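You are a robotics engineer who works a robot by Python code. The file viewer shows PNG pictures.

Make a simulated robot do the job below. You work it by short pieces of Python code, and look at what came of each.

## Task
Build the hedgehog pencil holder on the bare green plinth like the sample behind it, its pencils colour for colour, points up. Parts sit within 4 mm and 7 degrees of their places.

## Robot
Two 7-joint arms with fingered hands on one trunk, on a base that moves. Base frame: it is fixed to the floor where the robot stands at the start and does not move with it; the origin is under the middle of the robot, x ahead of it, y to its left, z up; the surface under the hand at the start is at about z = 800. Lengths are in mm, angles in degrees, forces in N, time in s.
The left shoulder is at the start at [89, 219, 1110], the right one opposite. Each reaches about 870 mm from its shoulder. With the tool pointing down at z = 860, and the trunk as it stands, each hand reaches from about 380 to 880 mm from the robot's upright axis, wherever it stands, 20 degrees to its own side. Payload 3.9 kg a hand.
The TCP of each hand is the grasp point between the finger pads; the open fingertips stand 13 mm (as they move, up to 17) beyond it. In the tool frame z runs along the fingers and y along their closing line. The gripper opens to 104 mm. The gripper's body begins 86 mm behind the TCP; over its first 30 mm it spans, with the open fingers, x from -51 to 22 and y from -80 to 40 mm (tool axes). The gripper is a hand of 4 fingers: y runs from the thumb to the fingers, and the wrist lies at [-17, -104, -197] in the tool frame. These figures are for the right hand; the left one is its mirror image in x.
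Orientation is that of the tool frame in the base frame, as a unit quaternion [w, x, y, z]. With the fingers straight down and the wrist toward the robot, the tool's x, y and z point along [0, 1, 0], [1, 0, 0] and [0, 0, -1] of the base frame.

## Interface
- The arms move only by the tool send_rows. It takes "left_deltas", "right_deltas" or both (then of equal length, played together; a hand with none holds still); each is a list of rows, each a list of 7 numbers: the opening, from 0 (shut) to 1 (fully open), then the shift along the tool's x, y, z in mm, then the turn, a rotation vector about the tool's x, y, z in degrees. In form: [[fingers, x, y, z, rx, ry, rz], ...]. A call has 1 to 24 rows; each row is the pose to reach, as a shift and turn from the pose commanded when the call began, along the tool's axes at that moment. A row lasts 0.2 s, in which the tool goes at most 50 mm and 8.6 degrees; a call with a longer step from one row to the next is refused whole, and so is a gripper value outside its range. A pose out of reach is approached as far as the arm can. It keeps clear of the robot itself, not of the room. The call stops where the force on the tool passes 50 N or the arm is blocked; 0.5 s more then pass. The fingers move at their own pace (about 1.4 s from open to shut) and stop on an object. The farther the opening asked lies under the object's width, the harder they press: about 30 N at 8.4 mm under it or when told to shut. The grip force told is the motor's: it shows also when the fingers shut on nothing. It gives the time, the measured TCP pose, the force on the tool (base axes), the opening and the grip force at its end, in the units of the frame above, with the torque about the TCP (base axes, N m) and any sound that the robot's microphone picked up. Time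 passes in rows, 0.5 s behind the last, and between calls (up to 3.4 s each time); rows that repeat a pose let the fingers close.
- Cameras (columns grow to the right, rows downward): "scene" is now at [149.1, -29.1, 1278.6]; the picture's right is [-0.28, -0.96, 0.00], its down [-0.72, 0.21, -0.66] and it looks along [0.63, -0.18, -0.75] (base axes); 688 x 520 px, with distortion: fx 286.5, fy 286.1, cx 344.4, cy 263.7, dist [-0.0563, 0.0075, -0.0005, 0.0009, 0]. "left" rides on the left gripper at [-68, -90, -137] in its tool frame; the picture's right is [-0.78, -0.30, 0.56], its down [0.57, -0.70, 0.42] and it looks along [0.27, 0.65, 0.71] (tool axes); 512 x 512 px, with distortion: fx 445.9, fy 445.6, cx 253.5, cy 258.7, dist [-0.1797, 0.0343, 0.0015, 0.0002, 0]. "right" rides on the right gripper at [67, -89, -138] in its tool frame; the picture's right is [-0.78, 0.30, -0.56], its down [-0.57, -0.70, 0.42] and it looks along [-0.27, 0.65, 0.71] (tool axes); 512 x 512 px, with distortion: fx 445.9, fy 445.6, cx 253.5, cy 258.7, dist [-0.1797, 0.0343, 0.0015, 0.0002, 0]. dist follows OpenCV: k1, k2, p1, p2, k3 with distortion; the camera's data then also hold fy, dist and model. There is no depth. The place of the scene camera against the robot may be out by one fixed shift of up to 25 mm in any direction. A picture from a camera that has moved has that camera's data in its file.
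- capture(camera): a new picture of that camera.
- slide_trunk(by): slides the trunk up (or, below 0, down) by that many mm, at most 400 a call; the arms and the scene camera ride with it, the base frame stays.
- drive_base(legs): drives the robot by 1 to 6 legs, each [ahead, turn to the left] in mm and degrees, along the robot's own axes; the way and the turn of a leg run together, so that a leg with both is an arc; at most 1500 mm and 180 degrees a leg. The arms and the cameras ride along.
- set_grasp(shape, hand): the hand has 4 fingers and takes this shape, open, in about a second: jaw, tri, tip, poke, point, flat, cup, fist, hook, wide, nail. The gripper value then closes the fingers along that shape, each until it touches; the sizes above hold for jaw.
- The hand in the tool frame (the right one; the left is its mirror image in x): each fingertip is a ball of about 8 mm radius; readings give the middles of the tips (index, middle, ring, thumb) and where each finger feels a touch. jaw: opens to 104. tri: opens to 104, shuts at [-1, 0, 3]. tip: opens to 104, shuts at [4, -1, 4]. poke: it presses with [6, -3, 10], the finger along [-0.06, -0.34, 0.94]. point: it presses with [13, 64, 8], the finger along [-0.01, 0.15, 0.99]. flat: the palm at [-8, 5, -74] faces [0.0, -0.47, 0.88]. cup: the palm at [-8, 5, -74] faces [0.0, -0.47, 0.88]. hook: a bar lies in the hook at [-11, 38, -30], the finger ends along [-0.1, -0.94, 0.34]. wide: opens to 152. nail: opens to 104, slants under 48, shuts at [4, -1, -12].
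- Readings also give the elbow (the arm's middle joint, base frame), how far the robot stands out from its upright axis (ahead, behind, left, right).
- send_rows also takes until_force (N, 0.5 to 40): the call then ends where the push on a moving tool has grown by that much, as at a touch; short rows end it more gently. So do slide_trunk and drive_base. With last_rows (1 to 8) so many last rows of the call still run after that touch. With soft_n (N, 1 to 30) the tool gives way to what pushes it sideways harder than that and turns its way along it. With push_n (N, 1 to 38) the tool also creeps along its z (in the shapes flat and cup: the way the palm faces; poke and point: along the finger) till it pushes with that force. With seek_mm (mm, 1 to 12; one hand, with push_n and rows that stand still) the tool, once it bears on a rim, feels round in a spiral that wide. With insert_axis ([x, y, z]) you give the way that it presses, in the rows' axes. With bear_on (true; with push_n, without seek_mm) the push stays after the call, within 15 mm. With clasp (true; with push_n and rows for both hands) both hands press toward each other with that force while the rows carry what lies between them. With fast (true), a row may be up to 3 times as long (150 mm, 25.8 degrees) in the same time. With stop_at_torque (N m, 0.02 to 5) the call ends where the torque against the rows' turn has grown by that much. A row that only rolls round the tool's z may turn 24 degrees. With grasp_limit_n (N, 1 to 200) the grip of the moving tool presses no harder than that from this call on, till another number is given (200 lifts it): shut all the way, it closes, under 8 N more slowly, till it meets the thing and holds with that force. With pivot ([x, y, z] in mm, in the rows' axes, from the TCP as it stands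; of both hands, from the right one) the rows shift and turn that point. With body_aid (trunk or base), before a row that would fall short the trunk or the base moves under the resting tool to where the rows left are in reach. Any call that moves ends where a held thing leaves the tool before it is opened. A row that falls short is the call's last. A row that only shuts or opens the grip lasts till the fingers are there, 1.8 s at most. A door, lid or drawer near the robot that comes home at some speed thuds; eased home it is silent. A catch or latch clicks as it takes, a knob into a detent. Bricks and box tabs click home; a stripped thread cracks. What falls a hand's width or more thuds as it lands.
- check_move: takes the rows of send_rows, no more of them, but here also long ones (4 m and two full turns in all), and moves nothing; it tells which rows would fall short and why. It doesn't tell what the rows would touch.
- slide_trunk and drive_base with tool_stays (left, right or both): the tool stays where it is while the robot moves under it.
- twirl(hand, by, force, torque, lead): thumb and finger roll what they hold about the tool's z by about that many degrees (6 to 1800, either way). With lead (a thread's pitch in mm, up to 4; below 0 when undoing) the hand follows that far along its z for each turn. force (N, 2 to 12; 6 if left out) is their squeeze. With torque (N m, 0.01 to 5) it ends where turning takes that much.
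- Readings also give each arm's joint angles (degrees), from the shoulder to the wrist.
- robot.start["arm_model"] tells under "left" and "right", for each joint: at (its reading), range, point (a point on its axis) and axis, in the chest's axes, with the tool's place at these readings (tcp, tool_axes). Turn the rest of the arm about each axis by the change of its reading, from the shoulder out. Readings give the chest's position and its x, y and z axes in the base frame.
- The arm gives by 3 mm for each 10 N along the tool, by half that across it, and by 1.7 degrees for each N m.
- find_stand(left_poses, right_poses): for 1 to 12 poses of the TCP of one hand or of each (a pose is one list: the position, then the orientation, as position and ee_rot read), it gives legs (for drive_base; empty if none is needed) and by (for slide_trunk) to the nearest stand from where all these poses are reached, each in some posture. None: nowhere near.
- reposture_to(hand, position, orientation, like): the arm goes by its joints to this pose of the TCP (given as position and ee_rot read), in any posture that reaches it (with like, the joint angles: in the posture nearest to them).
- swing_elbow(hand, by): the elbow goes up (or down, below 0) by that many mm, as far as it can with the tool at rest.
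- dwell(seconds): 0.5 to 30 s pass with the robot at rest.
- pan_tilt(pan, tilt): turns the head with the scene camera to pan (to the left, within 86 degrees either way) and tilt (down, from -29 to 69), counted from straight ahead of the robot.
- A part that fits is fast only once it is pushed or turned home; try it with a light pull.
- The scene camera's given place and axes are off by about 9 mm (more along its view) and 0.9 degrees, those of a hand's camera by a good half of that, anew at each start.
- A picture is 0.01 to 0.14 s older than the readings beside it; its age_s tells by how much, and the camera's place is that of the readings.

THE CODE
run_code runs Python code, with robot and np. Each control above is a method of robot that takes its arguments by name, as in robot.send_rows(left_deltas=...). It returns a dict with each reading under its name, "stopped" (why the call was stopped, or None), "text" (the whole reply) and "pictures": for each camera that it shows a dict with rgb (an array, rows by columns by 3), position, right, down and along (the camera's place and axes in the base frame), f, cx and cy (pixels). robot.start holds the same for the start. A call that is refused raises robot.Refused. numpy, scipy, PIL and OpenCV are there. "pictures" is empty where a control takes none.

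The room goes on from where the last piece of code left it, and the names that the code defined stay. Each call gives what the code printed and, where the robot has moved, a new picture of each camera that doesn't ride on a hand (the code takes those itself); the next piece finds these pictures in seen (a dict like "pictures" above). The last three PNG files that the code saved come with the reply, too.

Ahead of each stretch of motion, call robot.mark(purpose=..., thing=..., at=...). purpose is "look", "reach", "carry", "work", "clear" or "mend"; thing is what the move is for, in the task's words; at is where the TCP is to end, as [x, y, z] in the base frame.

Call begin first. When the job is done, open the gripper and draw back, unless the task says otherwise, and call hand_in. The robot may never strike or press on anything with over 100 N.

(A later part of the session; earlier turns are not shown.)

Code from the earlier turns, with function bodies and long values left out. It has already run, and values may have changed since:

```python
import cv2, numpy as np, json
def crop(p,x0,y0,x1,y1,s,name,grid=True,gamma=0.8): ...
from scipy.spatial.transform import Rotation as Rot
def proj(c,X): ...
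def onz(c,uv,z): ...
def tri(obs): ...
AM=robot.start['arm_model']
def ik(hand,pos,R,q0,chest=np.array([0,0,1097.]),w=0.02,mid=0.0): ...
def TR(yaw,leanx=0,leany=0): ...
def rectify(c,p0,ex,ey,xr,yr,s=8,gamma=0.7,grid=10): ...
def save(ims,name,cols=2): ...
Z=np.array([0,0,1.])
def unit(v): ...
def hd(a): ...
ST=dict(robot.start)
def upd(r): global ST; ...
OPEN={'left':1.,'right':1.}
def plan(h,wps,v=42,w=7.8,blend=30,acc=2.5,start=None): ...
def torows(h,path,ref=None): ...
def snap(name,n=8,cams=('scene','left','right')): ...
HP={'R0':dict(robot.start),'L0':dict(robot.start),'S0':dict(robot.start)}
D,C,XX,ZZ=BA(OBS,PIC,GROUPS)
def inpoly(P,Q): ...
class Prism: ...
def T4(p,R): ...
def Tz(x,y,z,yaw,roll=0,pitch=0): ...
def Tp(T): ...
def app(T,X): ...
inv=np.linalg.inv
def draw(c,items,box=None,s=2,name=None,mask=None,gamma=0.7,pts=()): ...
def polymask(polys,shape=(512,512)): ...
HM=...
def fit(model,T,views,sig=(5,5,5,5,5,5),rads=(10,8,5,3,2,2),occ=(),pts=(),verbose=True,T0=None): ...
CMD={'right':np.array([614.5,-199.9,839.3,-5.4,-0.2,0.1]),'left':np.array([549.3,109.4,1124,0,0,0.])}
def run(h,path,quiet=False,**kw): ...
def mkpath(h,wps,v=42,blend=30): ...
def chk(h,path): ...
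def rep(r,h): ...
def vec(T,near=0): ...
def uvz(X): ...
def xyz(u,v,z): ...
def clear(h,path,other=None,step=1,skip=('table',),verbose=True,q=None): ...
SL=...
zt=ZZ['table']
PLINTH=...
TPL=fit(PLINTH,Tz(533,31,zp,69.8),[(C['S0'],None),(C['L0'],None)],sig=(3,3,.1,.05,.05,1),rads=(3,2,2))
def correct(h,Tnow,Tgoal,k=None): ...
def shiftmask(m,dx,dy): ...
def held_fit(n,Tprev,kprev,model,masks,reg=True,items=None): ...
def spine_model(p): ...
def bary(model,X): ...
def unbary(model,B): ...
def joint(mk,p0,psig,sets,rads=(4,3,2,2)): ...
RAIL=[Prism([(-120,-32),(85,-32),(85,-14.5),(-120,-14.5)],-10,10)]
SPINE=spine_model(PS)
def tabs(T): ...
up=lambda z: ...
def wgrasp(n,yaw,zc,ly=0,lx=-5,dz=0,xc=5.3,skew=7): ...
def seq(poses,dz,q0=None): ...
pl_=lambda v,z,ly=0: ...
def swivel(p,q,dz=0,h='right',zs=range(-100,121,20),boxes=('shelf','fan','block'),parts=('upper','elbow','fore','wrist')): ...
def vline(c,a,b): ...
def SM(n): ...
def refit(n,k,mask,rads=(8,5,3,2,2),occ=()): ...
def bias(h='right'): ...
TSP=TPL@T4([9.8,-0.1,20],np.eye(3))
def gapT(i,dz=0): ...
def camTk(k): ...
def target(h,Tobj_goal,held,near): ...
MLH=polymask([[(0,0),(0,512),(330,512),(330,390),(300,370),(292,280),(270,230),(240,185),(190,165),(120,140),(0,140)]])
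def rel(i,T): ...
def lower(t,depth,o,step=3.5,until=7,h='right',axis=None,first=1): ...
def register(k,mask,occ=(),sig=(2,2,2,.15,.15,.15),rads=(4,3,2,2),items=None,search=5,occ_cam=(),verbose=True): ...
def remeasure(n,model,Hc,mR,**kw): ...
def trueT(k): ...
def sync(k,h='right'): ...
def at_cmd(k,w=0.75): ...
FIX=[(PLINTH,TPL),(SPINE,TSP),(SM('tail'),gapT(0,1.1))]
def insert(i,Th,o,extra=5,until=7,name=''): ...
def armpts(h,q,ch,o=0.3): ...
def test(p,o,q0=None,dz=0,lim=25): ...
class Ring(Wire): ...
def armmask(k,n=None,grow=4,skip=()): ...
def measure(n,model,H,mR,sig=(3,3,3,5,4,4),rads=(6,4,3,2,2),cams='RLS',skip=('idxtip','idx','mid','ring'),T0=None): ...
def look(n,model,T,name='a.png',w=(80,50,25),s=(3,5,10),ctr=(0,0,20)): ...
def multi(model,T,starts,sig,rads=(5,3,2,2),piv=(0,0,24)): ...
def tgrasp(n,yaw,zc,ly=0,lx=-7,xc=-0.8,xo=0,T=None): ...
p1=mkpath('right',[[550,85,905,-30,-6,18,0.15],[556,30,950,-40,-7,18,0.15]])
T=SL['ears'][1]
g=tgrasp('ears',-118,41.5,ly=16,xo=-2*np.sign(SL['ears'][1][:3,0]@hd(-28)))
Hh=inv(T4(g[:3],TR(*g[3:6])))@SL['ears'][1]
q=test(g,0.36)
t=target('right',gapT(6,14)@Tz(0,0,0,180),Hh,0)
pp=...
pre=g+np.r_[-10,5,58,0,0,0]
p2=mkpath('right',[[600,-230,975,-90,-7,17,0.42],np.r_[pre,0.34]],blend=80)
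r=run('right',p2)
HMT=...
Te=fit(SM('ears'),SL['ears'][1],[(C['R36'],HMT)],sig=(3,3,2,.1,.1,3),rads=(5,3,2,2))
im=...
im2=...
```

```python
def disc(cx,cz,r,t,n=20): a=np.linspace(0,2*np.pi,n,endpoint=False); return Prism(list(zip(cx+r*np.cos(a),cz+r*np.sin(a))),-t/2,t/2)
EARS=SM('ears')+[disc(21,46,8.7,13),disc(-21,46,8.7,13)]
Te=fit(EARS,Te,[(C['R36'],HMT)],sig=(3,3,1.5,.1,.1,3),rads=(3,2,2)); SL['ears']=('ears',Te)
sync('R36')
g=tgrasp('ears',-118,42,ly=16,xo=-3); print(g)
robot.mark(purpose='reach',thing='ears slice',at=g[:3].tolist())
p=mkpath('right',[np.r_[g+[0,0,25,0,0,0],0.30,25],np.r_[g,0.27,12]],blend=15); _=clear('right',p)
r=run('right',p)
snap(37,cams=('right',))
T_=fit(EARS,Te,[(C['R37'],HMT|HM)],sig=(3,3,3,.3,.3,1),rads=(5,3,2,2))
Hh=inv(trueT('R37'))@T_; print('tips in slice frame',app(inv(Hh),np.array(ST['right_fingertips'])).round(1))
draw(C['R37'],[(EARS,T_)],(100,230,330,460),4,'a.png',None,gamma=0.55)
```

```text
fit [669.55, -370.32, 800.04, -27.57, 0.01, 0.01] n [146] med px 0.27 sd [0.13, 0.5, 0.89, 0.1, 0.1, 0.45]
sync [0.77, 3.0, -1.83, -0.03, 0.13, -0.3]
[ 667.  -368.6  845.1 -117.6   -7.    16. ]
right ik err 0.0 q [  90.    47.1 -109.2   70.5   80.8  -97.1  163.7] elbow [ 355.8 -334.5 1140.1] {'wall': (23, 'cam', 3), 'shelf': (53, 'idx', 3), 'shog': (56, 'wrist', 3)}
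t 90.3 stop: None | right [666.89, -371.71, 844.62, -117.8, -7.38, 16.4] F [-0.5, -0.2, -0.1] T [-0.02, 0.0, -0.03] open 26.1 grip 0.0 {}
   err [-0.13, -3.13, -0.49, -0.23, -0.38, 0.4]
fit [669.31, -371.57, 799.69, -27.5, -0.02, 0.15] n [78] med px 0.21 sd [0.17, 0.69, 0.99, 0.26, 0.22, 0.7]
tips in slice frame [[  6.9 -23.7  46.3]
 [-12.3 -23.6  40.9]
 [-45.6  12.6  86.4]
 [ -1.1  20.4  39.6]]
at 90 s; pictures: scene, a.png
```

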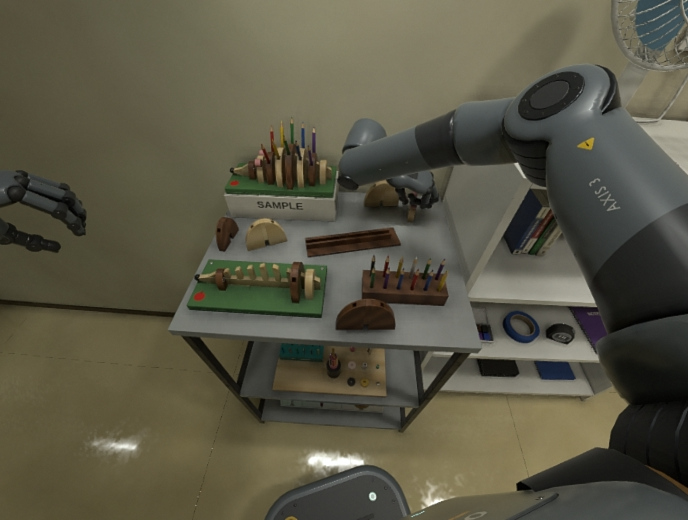

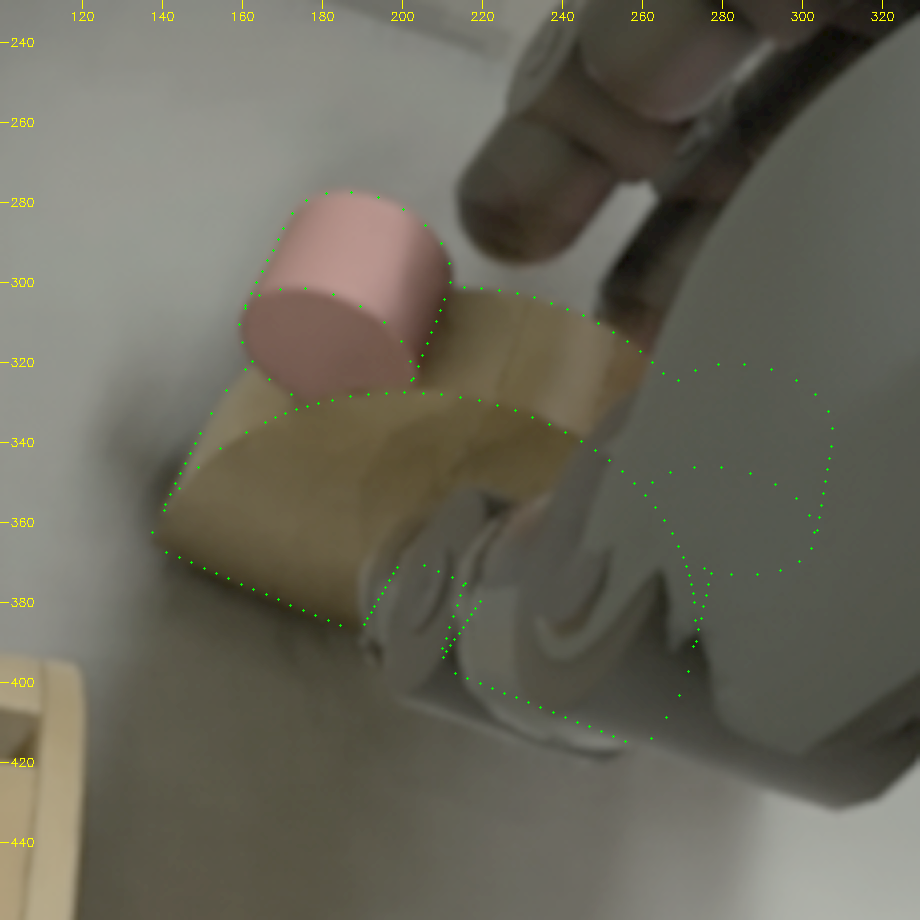

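```python
d=T_[:3,:3]@np.array([-0.6,1.6,-1.0]); g2=CMD['right']+np.r_[d,0,0,0]
r=run('right',[np.r_[g2,0.2],np.r_[g2,0.0],np.r_[g2,0.0]],grasp_limit_n=15)
print(ST['right_fingertips']); print({k:v for k,v in ST.items() if 'right' in k and 'touch' in k})
snap(38,cams=('right',))
T_=fit(EARS,T_,[(C['R38'],HM|HMT)],sig=(3,3,3,3,3,3),rads=(5,3,2,2))
Hh=inv(trueT('R38'))@T_; print('tips in slice frame',app(inv(Hh),np.array(ST['right_fingertips'])).round(1))
draw(C['R38'],[(EARS,T_)],(100,230,330,460),4,'a.png',None,gamma=0.55)
print(r['text'])
```

```text
t 92.2 stop: None | right [666.25, -369.75, 844.14, -117.95, -7.29, 16.46] F [-1.2, -0.3, 0.7] T [-0.02, -0.03, 0.03] open 9.4 grip 14.4 {'right_mean force': [0.08, -0.15, 0.22], 'right_touch': [[8.3, 5.9, 3.5], [-11.4, 5.7, 3.0], None, [0.7, -7.9, 2.5]]}
   err [-0.97, -2.86, 0.02, -0.38, -0.29, 0.46]
[[7.9, 11.2, 3.5], [-11.5, 10.8, 4.1], [-30.8, -7.1, -61.2], [0.2, -13.8, 2.0]]
{'right_touch': [[8.3, 5.9, 3.5], [-11.4, 5.7, 3.0], None, [0.7, -7.9, 2.5]]}
fit [668.48, -371.81, 799.92, -28.94, -1.68, 0.54] n [80] med px 0.18 sd [0.23, 0.84, 1.32, 0.47, 0.32, 0.89]
tips in slice frame [[  5.  -12.   44.2]
 [-13.4 -11.8  37.9]
 [-50.5  12.   92.8]
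 [ -2.3  13.   41.1]]
t: 92.2
left_position: [565.8, 290.5, 991.5]
left_ee_rot: [0.187, 0.975, 0.115, 0.023]
left_wrist_force: [0.4, -0.1, 0.4]
left_mean force: [-0.53, 0.2, -0.32]
left_wrist_torque: [0.0, -0.02, -0.02]
left_opening: 32.4
left_gripper_force: 0.1
left_shape: jaw
left_fingertips: [[-9.5, 23.6, 3.7], [10.8, 24.3, 4.1], [32.8, 23.9, -0.1], [0.1, -25.3, 3.0]]
left_joint angles: [31.8, 55.6, 5.8, 92.6, 110.1, -92.3, -47.9]
left_elbow: [223.5, 448.5, 983.2]
right_position: [668.7, -369.6, 843.3]
right_ee_rot: [0.095, 0.957, -0.246, 0.123]
right_wrist_force: [-1.2, -0.3, 0.7]
right_mean force: [0.08, -0.15, 0.22]
right_wrist_torque: [-0.02, -0.03, 0.03]
right_opening: 9.4
right_gripper_force: 14.4
right_shape: tri
right_fingertips: [[7.9, 11.2, 3.5], [-11.5, 10.8, 4.1], [-30.8, -7.1, -61.2], [0.2, -13.8, 2.0]]
right_touch: [[8.3, 5.9, 3.5], [-11.4, 5.7, 3.0], -, [0.7, -7.9, 2.5]]
right_joint angles: [96.3, 43.5, -121.2, 69.4, 89.9, -91.2, 164.4]
right_elbow: [360.4, -313.6, 1163.2]
right joints allow a turn about the tool's z of: [20.0, -140.0]
trunk travel left (down, up): [-548.0, 392.0]
robot x, y, heading: [-0.4, -1.7, -0.4]
stands out: [768.0, 235.0, 519.0, 407.0]
chest position: [0.9, -0.3, 1094.4]
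chest axes: [[1.0, 0.0, -0.0002], [0.0, 1.0, -0.0001], [0.0002, 0.0001, 1.0]]
head pan, tilt: [-16.3, 48.8]
at 92 s; pictures: scene, a.png
```

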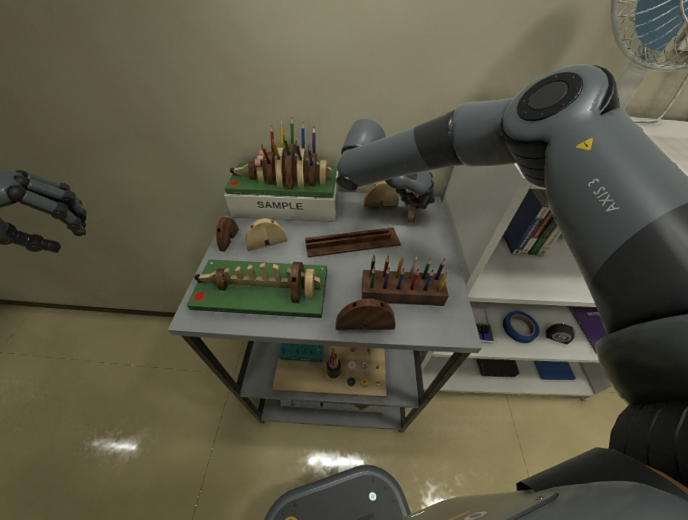

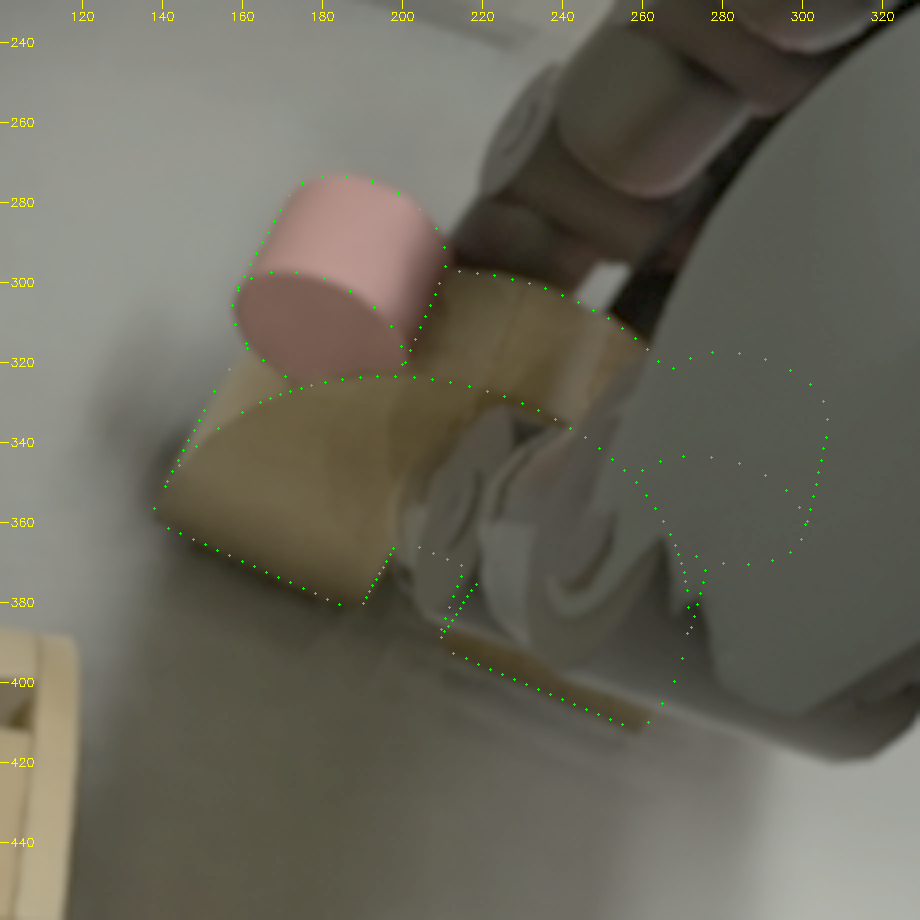

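```python
Hc=inv(camTk('R38'))@T_@Tz(0,0,0,180); HELD=inv(trueT('R38'))@T_@Tz(0,0,0,180)
t=target('right',gapT(6,60),HELD,70); print(t)
c0=CMD['right']
p=mkpath('right',[np.r_[c0+[-3,1,40,0,0,0],0,25],[620,-290,950,-92,-7,16,0],[575,-60,965,10,-7,16,0],np.r_[t+[0,0,12,0,0,0],0],np.r_[t,0,15]],blend=[25,60,80,12])
print(len(p)); _=clear('right',p); chk('right',p)
robot.mark(purpose='carry',thing='ears slice',at=t[:3].tolist())
r=run('right',p)
print(ST['right_joint angles'],ST['right_elbow'],ST['right_fingertips'])
HME=polymask([[(208,290),(218,255),(240,215),(285,175),(335,155),(350,125),(400,128),(511,170),(511,470),(470,445),(412,350),(345,410),(315,424),(275,412),(235,400),(202,383),(195,365),(202,345),(222,326),(243,333),(258,312),(246,300),(215,297)]])
T,Hc=remeasure(39,EARS,Hc,HME,sig=(2,2,2,5,2,3)); rel(6,T); look(39,EARS,T,ctr=(0,0,15),w=(110,50,25),s=(3,6,12))
```

```text
[552.4  75.  919.2  70.5  -5.6  17. ]
28
right ik err 0.0 q [ 68.2  40.4 -54.8  95.7  98.1 -60.   -3. ] elbow [ 351.8 -332.3 1051.2] {'wall': (24, 'cam', 0), 'shelf': (42, 'upper', 25), 'fan': (63, 'upper', 23), 'shog': (62, 'wrist', 0)}
28 rows: right hand would fall short: row 22 (row 22: the arm would meet the robot's body; short by 21.0 mm and 208.0 degrees; another posture of the arm reaches the last pose; with body_aid the robot looks for a place from which the rows are in reach)
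t 94.1 stop: stopped in row 8 (right hand): the held thing left the tool; the commanded pose is now the measured one | right [621.08, -283.9, 946.94, -88.02, -7.53, 16.31] F [0.6, -1.4, 0.1] T [-0.01, -0.02, -0.01] open 0.0 grip 8.5 {'stopped in row 8 (right hand)': 'the held thing left the tool; the commanded pose is now the measured one'}
   err [-0.76, 0.57, 0.18, -0.05, 0.07, 0.0]
[116.5, 60.4, -122.8, 108.7, 78.5, -88.8, 159.0] [300.8, -360.1, 1259.7] [[7.1, 7.8, 5.2], [-11.7, 5.4, 3.2], [-30.8, -6.5, -53.8], [0.0, -8.1, 3.0]]
code25:52: RuntimeWarning: invalid value encountered in cast
  ii=np.clip(uv.round().astype(int),0,[Wd-1,H-1]); ok&=~mask[ii[:,1],ii[:,0]]
code63:16: RuntimeWarning: Mean of empty slice.
  e=np.linalg.norm(-gx[uv[:,1],uv[:,0]]*tn[:,1,None]+gy[uv[:,1],uv[:,0]]*tn[:,0,None],axis=1); s=np.minimum(e,7).mean()*(1-0.002*(dx*dx+dy*dy+dz*dz))
numpy/_core/_methods.py:144: RuntimeWarning: invalid value encountered in scalar divide
  ret = ret.dtype.type(ret / rcount)
Traceback (most recent call last):
  File "code95", line 10, in <module>
    T,Hc=remeasure(39,EARS,Hc,HME,sig=(2,2,2,5,2,3)); rel(6,T); look(39,EARS,T,ctr=(0,0,15),w=(110,50,25),s=(3,6,12))
         ~~~~~~~~~^^^^^^^^^^^^^^^^^^^^^^^^^^^^^^^^^^
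  File "code63", line 34, in remeasure
    snap(n,cams=('left','right','scene')); T=measure(n,model,Hc,mR,**kw); return T,inv(camTk('R%s'%n))@T
                                             ~~~~~~~^^^^^^^^^^^^^^^^^^^^
  File "code78", line 24, in measure
    register(kk,m,**({'occ_cam':[(model,H)]} if k=='R' else {'occ':[(model,camTk('R%s'%n)@H)],'search':3 if k=='L' else 0})); views.append((C[kk],m))
    ~~~~~~~~^^^^^^^^^^^^^^^^^^^^^^^^^^^^^^^^^^^^^^^^^^^^^^^^^^^^^^^^^^^^^^^^^^^^^^^^^^^^^^^^^^^^^^^^^^^^^^^^^^^^^^^^^^^^^^^^
  File "code63", line 21, in register
    W,q,nr,w=[np.concatenate([m[i] for m in Ms]) for i in range(4)]
              ~~~~~~~~~~~~~~^^^^^^^^^^^^^^^^^^^^
ValueError: need at least one array to concatenate
at 94 s; pictures: scene
```

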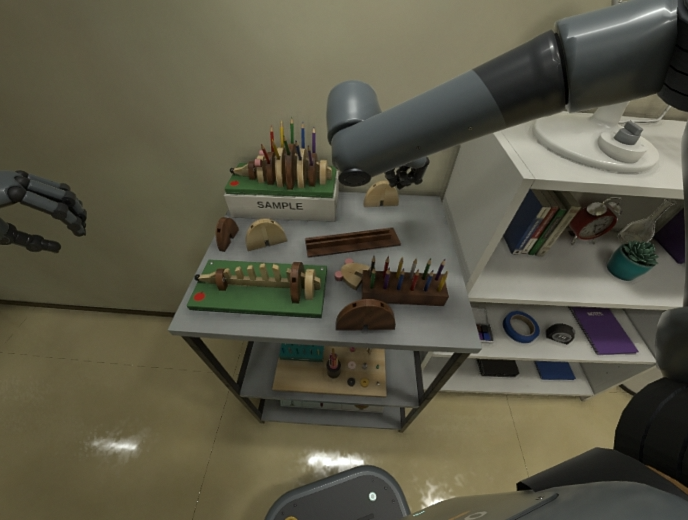

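```python
print(r['text'][:400])
a=crop(C['S39']['rgb'],290,210,470,345,6,'a.png',gamma=0.7); b=crop(C['S36']['rgb'],290,210,470,345,6,'b.png',gamma=0.7)
save([crop(C['R39']['rgb'],0,0,512,512,2,'tmp.png',gamma=0.6),crop(C['L39']['rgb'],300,40,512,252,4,'tmp.png',gamma=0.5)],'c.png',2)
```

```text
t: 94.1
left_position: [567.0, 291.2, 989.7]
left_ee_rot: [0.187, 0.975, 0.115, 0.021]
left_wrist_force: [-0.1, -0.1, -0.1]
left_wrist_torque: [-0.04, 0.02, -0.02]
left_opening: 32.4
left_gripper_force: 0.0
left_shape: jaw
left_fingertips: [[-9.5, 23.6, 3.7], [10.8, 24.3, 4.1], [32.8, 23.9, -0.1], [0.1, -25.3, 3.0]]
left_joint angles: [31.7, 55.6, 5.8, 92.7, 110.1, -92.3, -48.0]
left_elbow: [223.5
at 94 s; pictures: a.png, b.png, tmp.png
```

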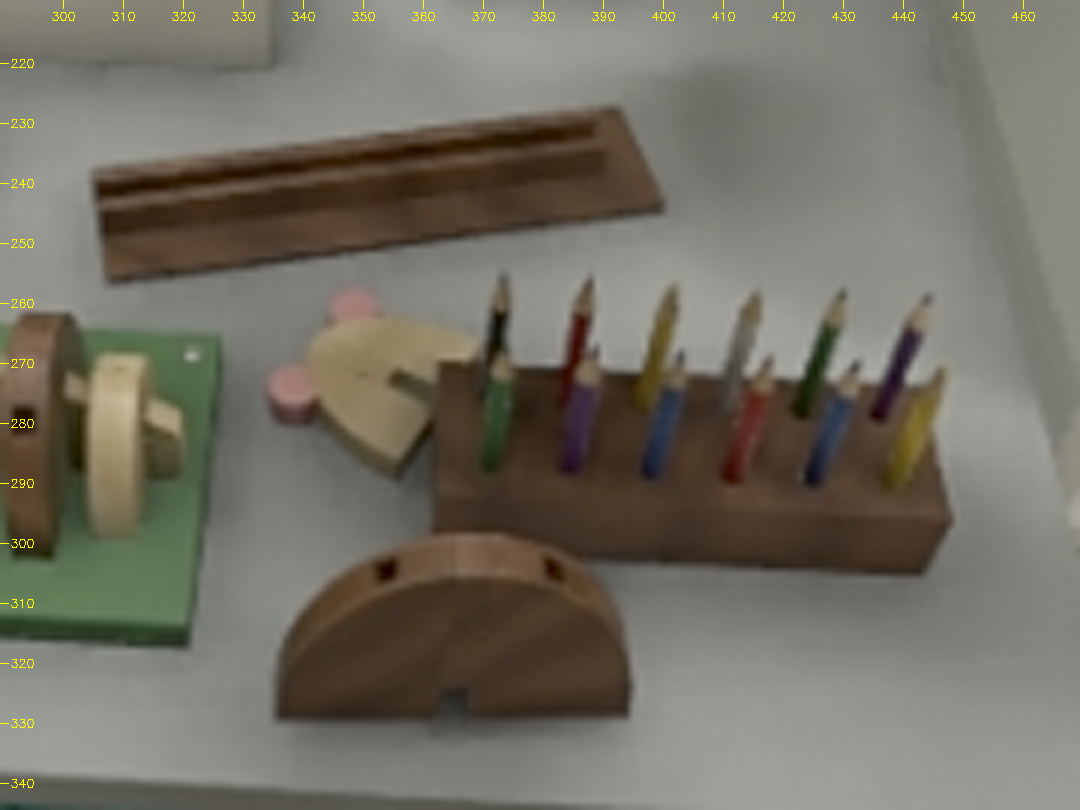

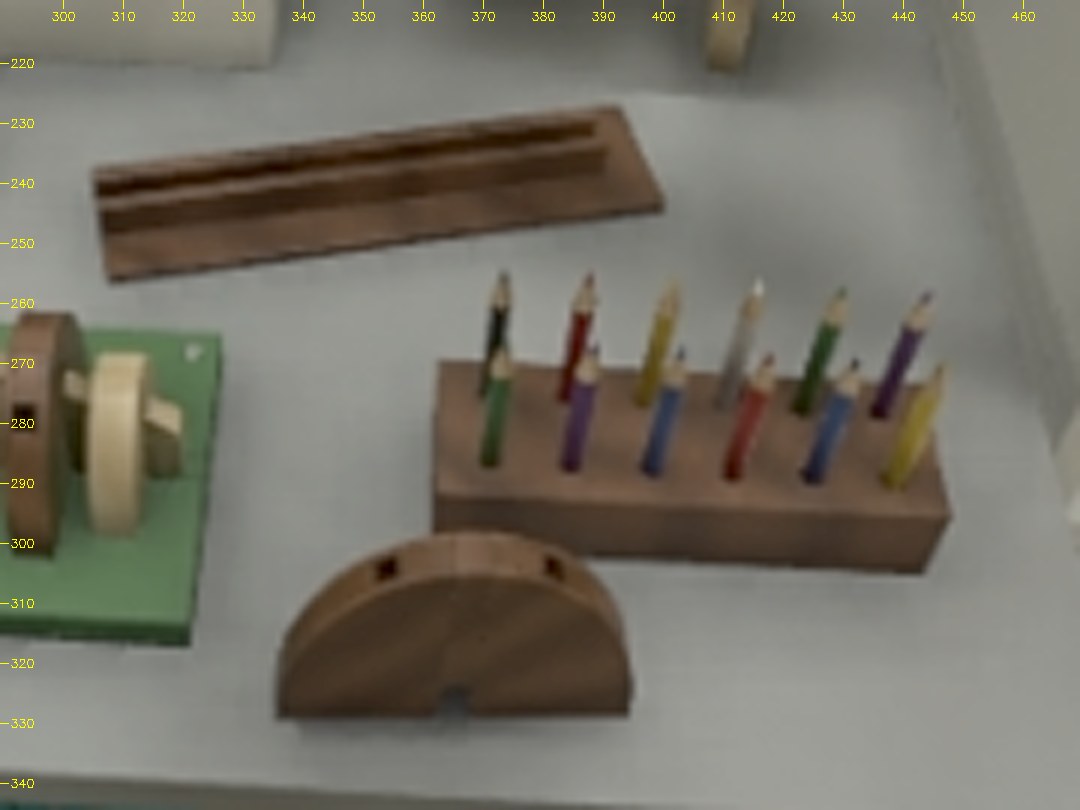

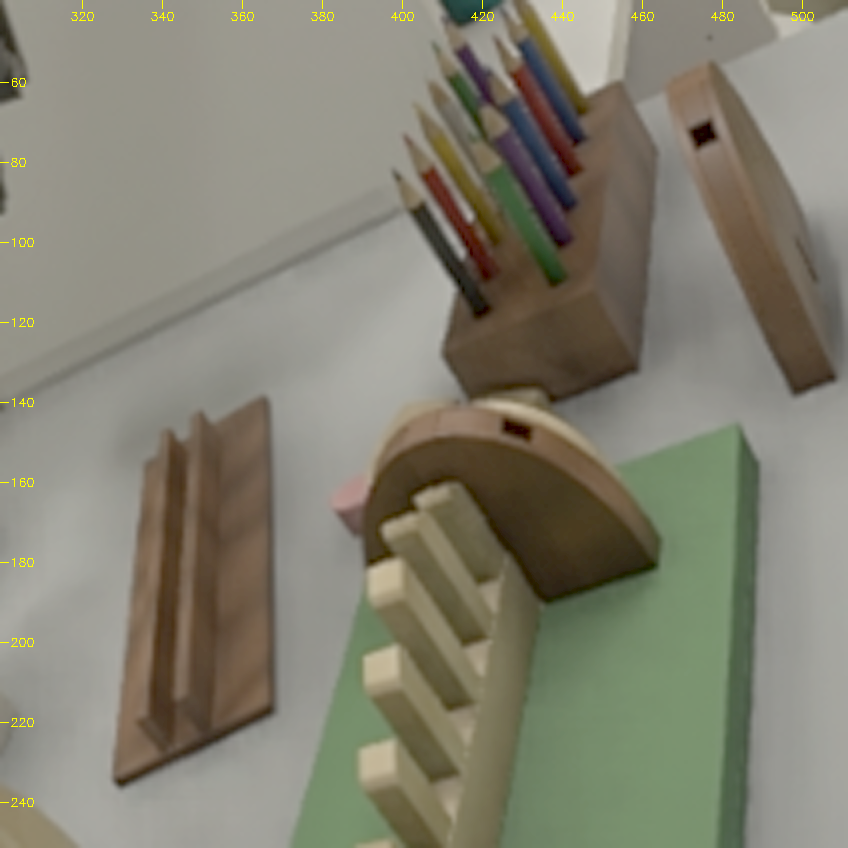

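```python
register('S39',armmask('S39',grow=3),search=0); register('L39',MLH|armmask('L39',grow=2),search=3)
cS=C['S39']
ea=onz(cS,[348.5,260.5],zt+13.5); eb=onz(cS,[338,274.5],zt+13.5); cn=onz(cS,[355.5,285.5],zt+14); print(uvz(ea),uvz(eb),uvz(cn),np.linalg.norm(ea-eb))
w=unit(ea-eb); sz=np.cross(Z,w); mid=(ea+eb)/2-46*sz; mid[2]=zt+7
Tl=T4(mid,np.c_[w,np.cross(sz,w),sz]); print(uvz(mid),np.degrees(np.arctan2(sz[1],sz[0])))
def boxm(a,b,h): return [Prism([(-a/2,0),(a/2,0),(a/2,h),(-a/2,h)],-b/2,b/2)]
# block corners
for px in [(362.7,269.8),(362,292),(448,296),(445,273)]: print([np.round(uvz(onz(cS,px,zt+h)),1).tolist() for h in (30,35)])
print(uvz(onz(cS,[443.5,305.3],zt)),uvz(onz(C['L39'],[458.5,131.5],zt)))
print(tri([(cS,[362,292]),(C['L39'],[448,111.5])]), tri([(cS,[362.7,269.8]),(C['L39'],[410.5,127.5])]))
for px,py in [([362,292],[448,111.5]),([362.7,269.8],[410.5,127.5]),([448,296],[455,60.5])]: print(uvz(tri([(cS,px),(C['L39'],py)])[0]))
print([ (m.P.round(1).tolist(),m.y0,m.y1) for m in PLINTH if hasattr(m,'P')], Tp(TPL))
```

```text
reg S39 [0.2, -0.66, -0.96, 0.03, -0.02, -0.03] n 1367 med 0.09
reg L39 [0.38, -0.29, -0.63, 0.07, 0.04, 0.03] n 1116 med 0.19
[  79.8 -174.4  813.3] [  39.1 -154.5  813.3] [  12.7 -191.6  813.8] 45.269088100812176
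[  39.3 -205.8  806.8] 43.76727473887055
[[41.5, -204.6, 829.8], [37.3, -204.4, 834.8]]
[[-14.1, -204.1, 829.8], [-17.7, -203.9, 834.8]]
[[-12.6, -368.2, 829.8], [-16.3, -366.1, 834.8]]
[[44.7, -372.4, 829.8], [40.5, -370.3, 834.8]]
[ -14.1 -367.7  799.8] [ -14.6 -207.8  799.8]
(array([ 445.9, -153.9,  833.9]), [array([ 0. , -0.1]), array([0.1, 0. ])]) (array([ 497.2, -173.3,  833.4]), [array([-0. ,  0.2]), array([-0.2, -0.1])])
[ -16.8 -203.9  833.9]
[  38.  -204.4  833.4]
[ -14.1 -367.6  830.9]
[([[-130.0, -15.0], [130.0, -15.0], [130.0, 0.0], [-130.0, 0.0]], -60, 60)] [532.8, 31.16, 814.98, 70.05, 0.0, -0.0]
at 94 s; pictures: none, as the robot has not moved
```

```python
Tl=fit(EARS+[],Tl,[(cS,None),(C['L39'],MLH)],sig=(2,.2,2,.2,3,.2),rads=(4,3,2),occ=FIX+[(boxm(163,55,33.5),T4(xyz(11.5,-285.5,zt),Rot.from_euler('z',69.8,degrees=True).as_matrix()))])
BLK=(boxm(163,55,33.5),T4(xyz(11.5,-285.5,zt),Rot.from_euler('z',69.8,degrees=True).as_matrix()))
draw(cS,[(EARS,Tl),BLK],(320,240,460,320),8,'a.png')
def Gw(zc,ly,lx=-1.5,skew=8,xc=5.3,yo=0):
    "tool pose in the frame of an upright slice for a width pinch; tool y along +x of the slice"
    R=TR(0,0,ly)@Rot.from_euler('zx',[skew,lx],degrees=True).as_matrix(); return T4(np.array([0,yo,zc])-R@np.array([xc,0,3.]),R)
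FL=Tz(0,0,0,180)
print(Tl.round(2))
def iks(pose,o=0.7,dz=0,n=40,seed=0,extra=None):
    "all arm postures for a pose, with clearances"
    rng=np.random.default_rng(seed); rg=np.array(AM['right']['range']); ch=np.array([0,0,1097.+dz]); out=[]
    for _ in range(n):
        q,e,er,pts=ik('right',pose[:3],TR(*pose[3:6]),rng.uniform(rg[:,0]*.8,rg[:,1]*.8),ch,w=0.002,mid=1.5)
        if e+er<1 and not any(np.abs(q-x[0]).max()<25 for x in out): out.append((q,pts))
    for q,pts in out: print('    ',q.round(0),'elb',pts[3].round(0),'wrist',pts[5].round(0))
    return out
for al in (25,35,45):
    Tg=Tl@Gw(16,90-al); 
    if Tg[2,2]>0: Tg=Tl@FL@Gw(16,90-al)
    v=vec(Tg,-50); print(al,v); iks(v,n=16)
    print(robot.check_move(right_deltas=torows('right',[np.r_[v+[0,0,90,0,0,0],.7],np.r_[v,.7]],CMD['right']))['text'].rsplit('\n',1)[0])
```

```text
fit [497.52, -174.83, 806.79, -46.63, -90.01, 0.0] n [191, 83] med px 0.12 sd [0.69, 0.19, 0.45, 0.2, 1.11, 0.2]
[[   0.7   -0.     0.7  497.5]
 [  -0.7   -0.     0.7 -174.8]
 [  -0.    -1.    -0.   806.8]
 [   0.     0.     0.     1. ]]
25 [ 506.  -165.7  811.7  -55.4   -5.2  -24.5]
     [  21.  -15.  -17.   88.  -59. -115.   49.] elb [ 192. -131.  848.] wrist [488. -30. 988.]
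     [ 105.   37. -118.   88.  -94.   92.  -68.] elb [ 364. -267. 1202.] wrist [488. -30. 988.]
     [  19.  -16.   -9.  107.  112.  115. -153.] elb [ 184. -134.  843.] wrist [488. -30. 988.]
     [ 106.   39. -119.  110.   86.  -93.  132.] elb [ 361. -277. 1206.] wrist [488. -30. 988.]
every row is in reach
35 [ 506.7 -165.   812.2  -56.3   -7.   -34.4]
     [  25.  -19.  -12.   78.  -68. -115.   44.] elb [ 202. -112.  861.] wrist [510.  -9. 972.]
     [ 106.   29. -122.   79.  -89.   97.  -76.] elb [ 371. -231. 1193.] wrist [510.  -9. 972.]
     [  23.  -19.   -7.  100.  102.  115. -158.] elb [ 194. -114.  855.] wrist [510.  -9. 972.]
     [ 108.   30. -123.  102.   95.  -95.  124.] elb [ 367. -232. 1206.] wrist [510.  -9. 972.]
every row is in reach
45 [ 507.4 -164.4  812.6  -57.8   -9.4  -44.2]
     [  29.  -22.   -6.   68.  -76. -115.   41.] elb [213. -97. 874.] wrist [530.   9. 951.]
     [ 104.   22. -125.   69.  -85.  102.  -85.] elb [ 375. -199. 1175.] wrist [530.   9. 951.]
     [  27.  -22.   -5.   91.   93.  115. -162.] elb [204. -99. 868.] wrist [530.   9. 951.]
every row is in reach
at 94 s; pictures: scene, a.png
```

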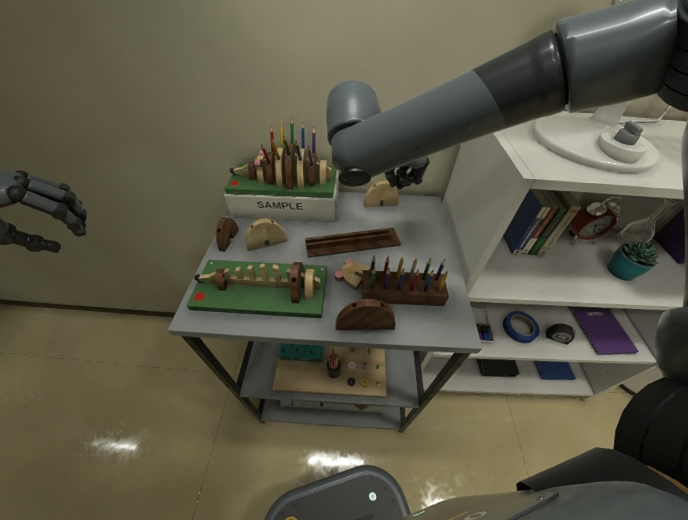

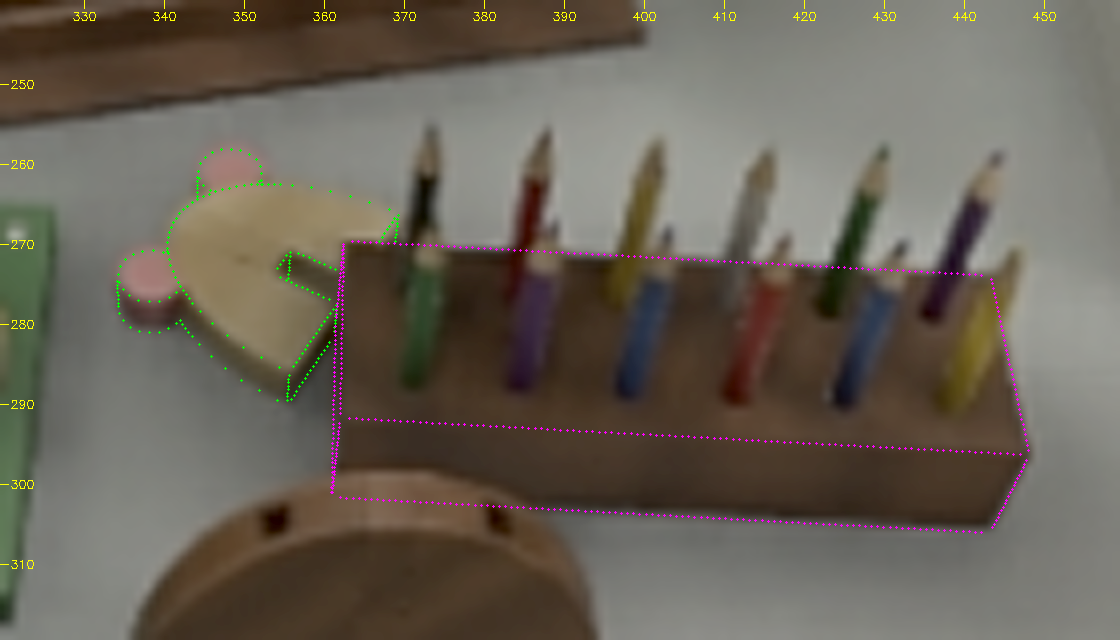

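```python
al=40; Gp=Gw(16,90-al); 
if (Tl@Gp)[2,2]>0: Tl=Tl@FL
gp_=vec(Tl@Gp,-50); print(gp_)
def cm(ps,verbose=True):
    t=robot.check_move(right_deltas=torows('right',[np.r_[p[:6],.5] for p in ps],CMD['right']))['text'].rsplit('\n',1)[0]
    if verbose: print('   ',t[:260])
    return 'every row is in reach' in t
qp=ik('right',gp_[:3],TR(*gp_[3:]),np.array([108,30,-123,102,95,-95,124.]),mid=1.5)[0]; print(qp)
def follow(ps,q,dz=0,n=6):
    ch=np.array([0,0,1097.+dz]); worst=0
    for a,b in zip(ps[:-1],ps[1:]):
        for s in np.linspace(0,1,n+1)[1:]:
            p=(1-s)*np.array(a[:6])+s*np.array(b[:6]); q,e,er,pts=ik('right',p[:3],TR(*p[3:6]),q,ch,mid=1.5); worst=max(worst,e+er)
    print('    worst',round(worst,1),q.round(0),'elb',pts[3].round(0),'wrist',pts[5].round(0)); return q
upv=np.array([0,0,90,0,0,0.])
for v_ in (-30,30):
  for yw in (-110,-90,-70):
    Ts=Tz(*xyz(-42,v_,815),yw); s_=vec(Ts@Gp,yw); s2=vec(Ts@Gw(18,0),yw); ins=vec(gapT(6,1.2)@Gw(18,0),-20)
    print(v_,yw,s_); q=follow([gp_,gp_+upv,s_+upv,s_],qp); q=follow([s_,s2],q)
    cm([gp_+upv,gp_,gp_+upv,s_+upv,s_,s2,s2+upv,ins+upv,ins])
print(ins)
```

```text
[ 507.1 -164.7  812.4  -57.    -8.1  -39.3]
[ 107.8   26.3 -123.7   97.    98.   -97.5  120. ]
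-30 -110 [ 477.3   20.7  828.9 -122.4    8.    49.5]
    worst 62.9 [ 155.  -23. -140.   89.  164.  -61.  172.] elb [ 186.   34. 1247.] wrist [ 429.  137. 1019.]
    worst 51.3 [ 132.   -6. -135.   73.  162.  -84.  172.] elb [ 291.  -41. 1241.] wrist [ 514.  126. 1030.]
    right hand would fall short: row 4, 5, 6, 7, 8 (row 4: the arm would meet the robot's body; short by 89.0 mm and 50.0 degrees; another posture of the arm reaches the last pose; with body_aid the robot looks for a place from which the rows are in reach)
-30 -90 [ 476.6   18.8  828.9 -102.4    8.    49.5]
    worst 47.3 [ 168.  -23. -135.  105.  164.  -39.  172.] elb [ 136.   41. 1266.] wrist [ 381.   99. 1024.]
    worst 33.3 [ 129.    4. -124.   87.  137.  -81.  171.] elb [ 311.  -81. 1258.] wrist [ 475.  130. 1030.]
    right hand would fall short: row 4, 5, 6 (row 4: the arm would meet the robot's body; short by 78.0 mm and 41.0 degrees; another posture of the arm reaches the last pose; with body_aid the robot looks for a place from which the rows are in reach)
-30 -70 [476.7  16.9 828.9 -82.4   8.   49.5]
    worst 47.8 [ 170.  -23. -135.  112.  159.  -23.  172.] elb [ 130.   42. 1268.] wrist [ 373.   67. 1017.]
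    worst 26.3 [ 131.    9. -122.   99.  123.  -74.  165.] elb [ 309.  -97. 1275.] wrist [ 437.  120. 1030.]
    right hand would fall short: row 4, 5, 6 (row 4: the arm would meet the robot's body; short by 69.0 mm and 34.0 degrees; another posture of the arm reaches the last pose; with body_aid the robot looks for a place from which the rows are in reach)
30 -110 [ 498.    77.   828.9 -122.4    8.    49.5]
    worst 64.8 [ 150.  -23. -141.   77.  164.  -66.  172.] elb [ 205.   30. 1236.] wrist [ 449.  175. 1032.]
    worst 52.2 [ 124.  -14. -135.   51.  161.  -95.  172.] elb [ 294.  -18. 1186.] wrist [ 534.  182. 1030.]
    right hand would fall short: row 4, 5, 6, 7, 8 (row 4: the arm would meet the robot's body; short by 115.0 mm and 50.0 degrees; another posture of the arm reaches the last pose; with body_aid the robot looks for a place from which the rows are in reach)
30 -90 [ 497.4   75.2  828.9 -102.4    8.    49.5]
    worst 49.9 [ 163.  -23. -136.   93.  164.  -45.  172.] elb [ 157.   39. 1259.] wrist [ 401.  143. 1033.]
    worst 36.1 [ 121.   -3. -119.   69.  133.  -91.  170.] elb [ 319.  -59. 1210.] wrist [ 496.  186. 1030.]
    right hand would fall short: row 4, 5, 6, 7 (row 4: the arm would meet the robot's body; short by 103.0 mm and 42.0 degrees; another posture of the arm reaches the last pose; with body_aid the robot looks for a place from which the rows are in reach)
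30 -70 [497.4  73.2 828.9 -82.4   8.   49.5]
    worst 41.5 [ 170.  -23. -134.  105.  158.  -28.  172.] elb [ 129.   42. 1267.] wrist [ 375.  111. 1028.]
    worst 28.3 [ 124.    2. -116.   83.  120.  -84.  163.] elb [ 322.  -78. 1232.] wrist [ 458.  177. 1030.]
    right hand would fall short: row 4, 5, 6, 7 (row 4: the arm would meet the robot's body; short by 89.0 mm and 34.0 degrees; another posture of the arm reaches the last pose; with body_aid the robot looks for a place from which the rows are in reach)
[546.5  71.  837.2 -28.   -1.5   0.2]
at 94 s; pictures: scene
```

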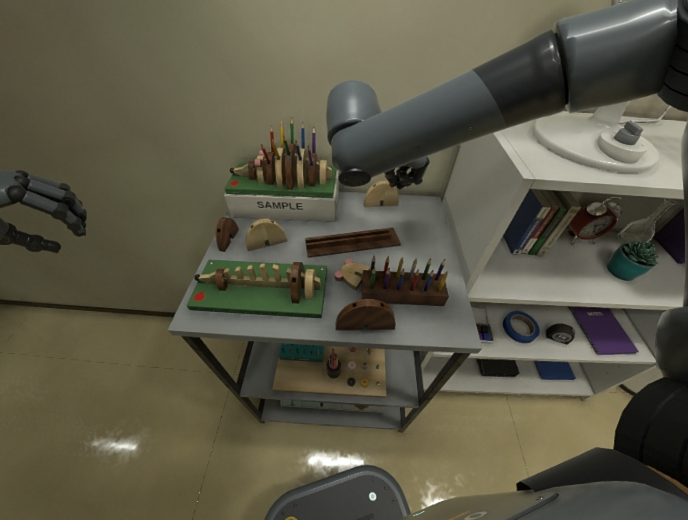

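```python
from scipy.spatial import cKDTree
sc_=[uvz(onz(cS,p,zt+4)) for p in [(305,238),(393,227),(400.5,244),(307.5,256)]]; print(np.round(sc_,1))
print('rails',[uvz(onz(cS,p,zt+h)).round(0).tolist() for p,h in [((306.5,244),20),((390,233.5),20),((305.5,238),20),((388,228.5),20)]])
def cloud(model,T,st=2.0):
    P=[]
    for m in model:
        if not isinstance(m,Prism): continue
        ys=np.linspace(m.y0,m.y1,max(2,int((m.y1-m.y0)/st)+1))
        for i in range(len(m.P)):
            for t in np.linspace(0,1,max(2,int(m.L[i]/st)+1)):
                p=m.P[i]+t*m.E[i]; P+=[(p[0],y,p[1]) for y in ys]
        lo,hi=m.P.min(0),m.P.max(0); Gd=np.array([(x,z) for x in np.arange(lo[0],hi[0],st) for z in np.arange(lo[1],hi[1],st)]); Gd=Gd[inpoly(m.P,Gd)]
        for y in (m.y0,m.y1): P+=[(a,y,b) for a,b in Gd]
    return app(T,np.array(P))
def rod(a,b,r=3.8):
    a,b=np.array(a,float),np.array(b,float); d=unit(b-a); e=unit(np.cross(d,[0.3,1,0.1])); f=np.cross(d,e); L=np.linalg.norm(b-a)
    return np.array([a+d*s+min(r,r*(L-s)/12)*(np.cos(t)*e+np.sin(t)*f) for s in np.linspace(0,L,int(L/2)) for t in np.linspace(0,2*np.pi,8,endpoint=False)])
OB={}
def setob(n,P): OB[n]=cKDTree(P)
setob('plinth',cloud(PLINTH,TPL,3)); setob('spine',cloud(SPINE,TSP,1.5))
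for n,i in (('tail',0),('brownR',1),('face',7)): setob(n,cloud(SM(n),gapT(i,1.2)))
for n in ('big','lightL','lightB','brownL'): setob(n,cloud(SM(n),SL[n][1]))
setob('block',cloud(*BLK,3)); setob('pencils',np.vstack([rod(xyz(u,-222-25.7*j,833),xyz(u,-222-25.7*j,890)) for u in (25,-2) for j in range(6)]))
A_,B_,C_,D_=[xyz(*s[:2],zt) for s in sc_]; ax=unit(C_-D_); ay=np.cross(Z,ax); 
TST=T4(D_+ax*np.linalg.norm(C_-D_)/2+ay*((B_-C_)@ay)/2,np.c_[ax,ay,Z]); print(np.linalg.norm(C_-D_),(B_-C_)@ay)
STAND=boxm(np.linalg.norm(C_-D_),(B_-C_)@ay,4)+boxm(np.linalg.norm(C_-D_)-10,20,20)
setob('stand',cloud(STAND,TST,3))
draw(cS,[(STAND,TST)],(290,210,420,270),8,'a.png')
print(RAIL if 'RAIL' in globals() else None)
u=proj(C['L35'],trueT('R35')[:3,3])[0].astype(int); crop(C['L35']['rgb'],300,90,450,290,6,'b.png',gamma=0.42)
print(HP['L35']['right_fingertips'],HP['R36']['right_fingertips'])
```

```text
[[ 152.9  -67.8  803.8]
 [ 208.4 -279.1  803.8]
 [ 149.3 -293.4  803.8]
 [  95.3  -82.   803.8]]
rails [[117.0, -78.0, 820.0], [166.0, -267.0, 820.0], [136.0, -73.0, 820.0], [183.0, -264.0, 820.0]]
218.1452292044714 60.80481266190178
[<Prism object at 0x7f35927d1d10>]
[[8.5, 9.0, 2.0], [-11.3, -4.4, -48.0], [-29.7, -6.6, -55.8], [0.3, -13.6, 0.8]] [[9.2, 24.8, 4.5], [-10.6, 26.3, 3.6], [-29.9, -6.8, -53.5], [0.4, -25.9, 3.4]]
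at 94 s; pictures: a.png, b.png
```

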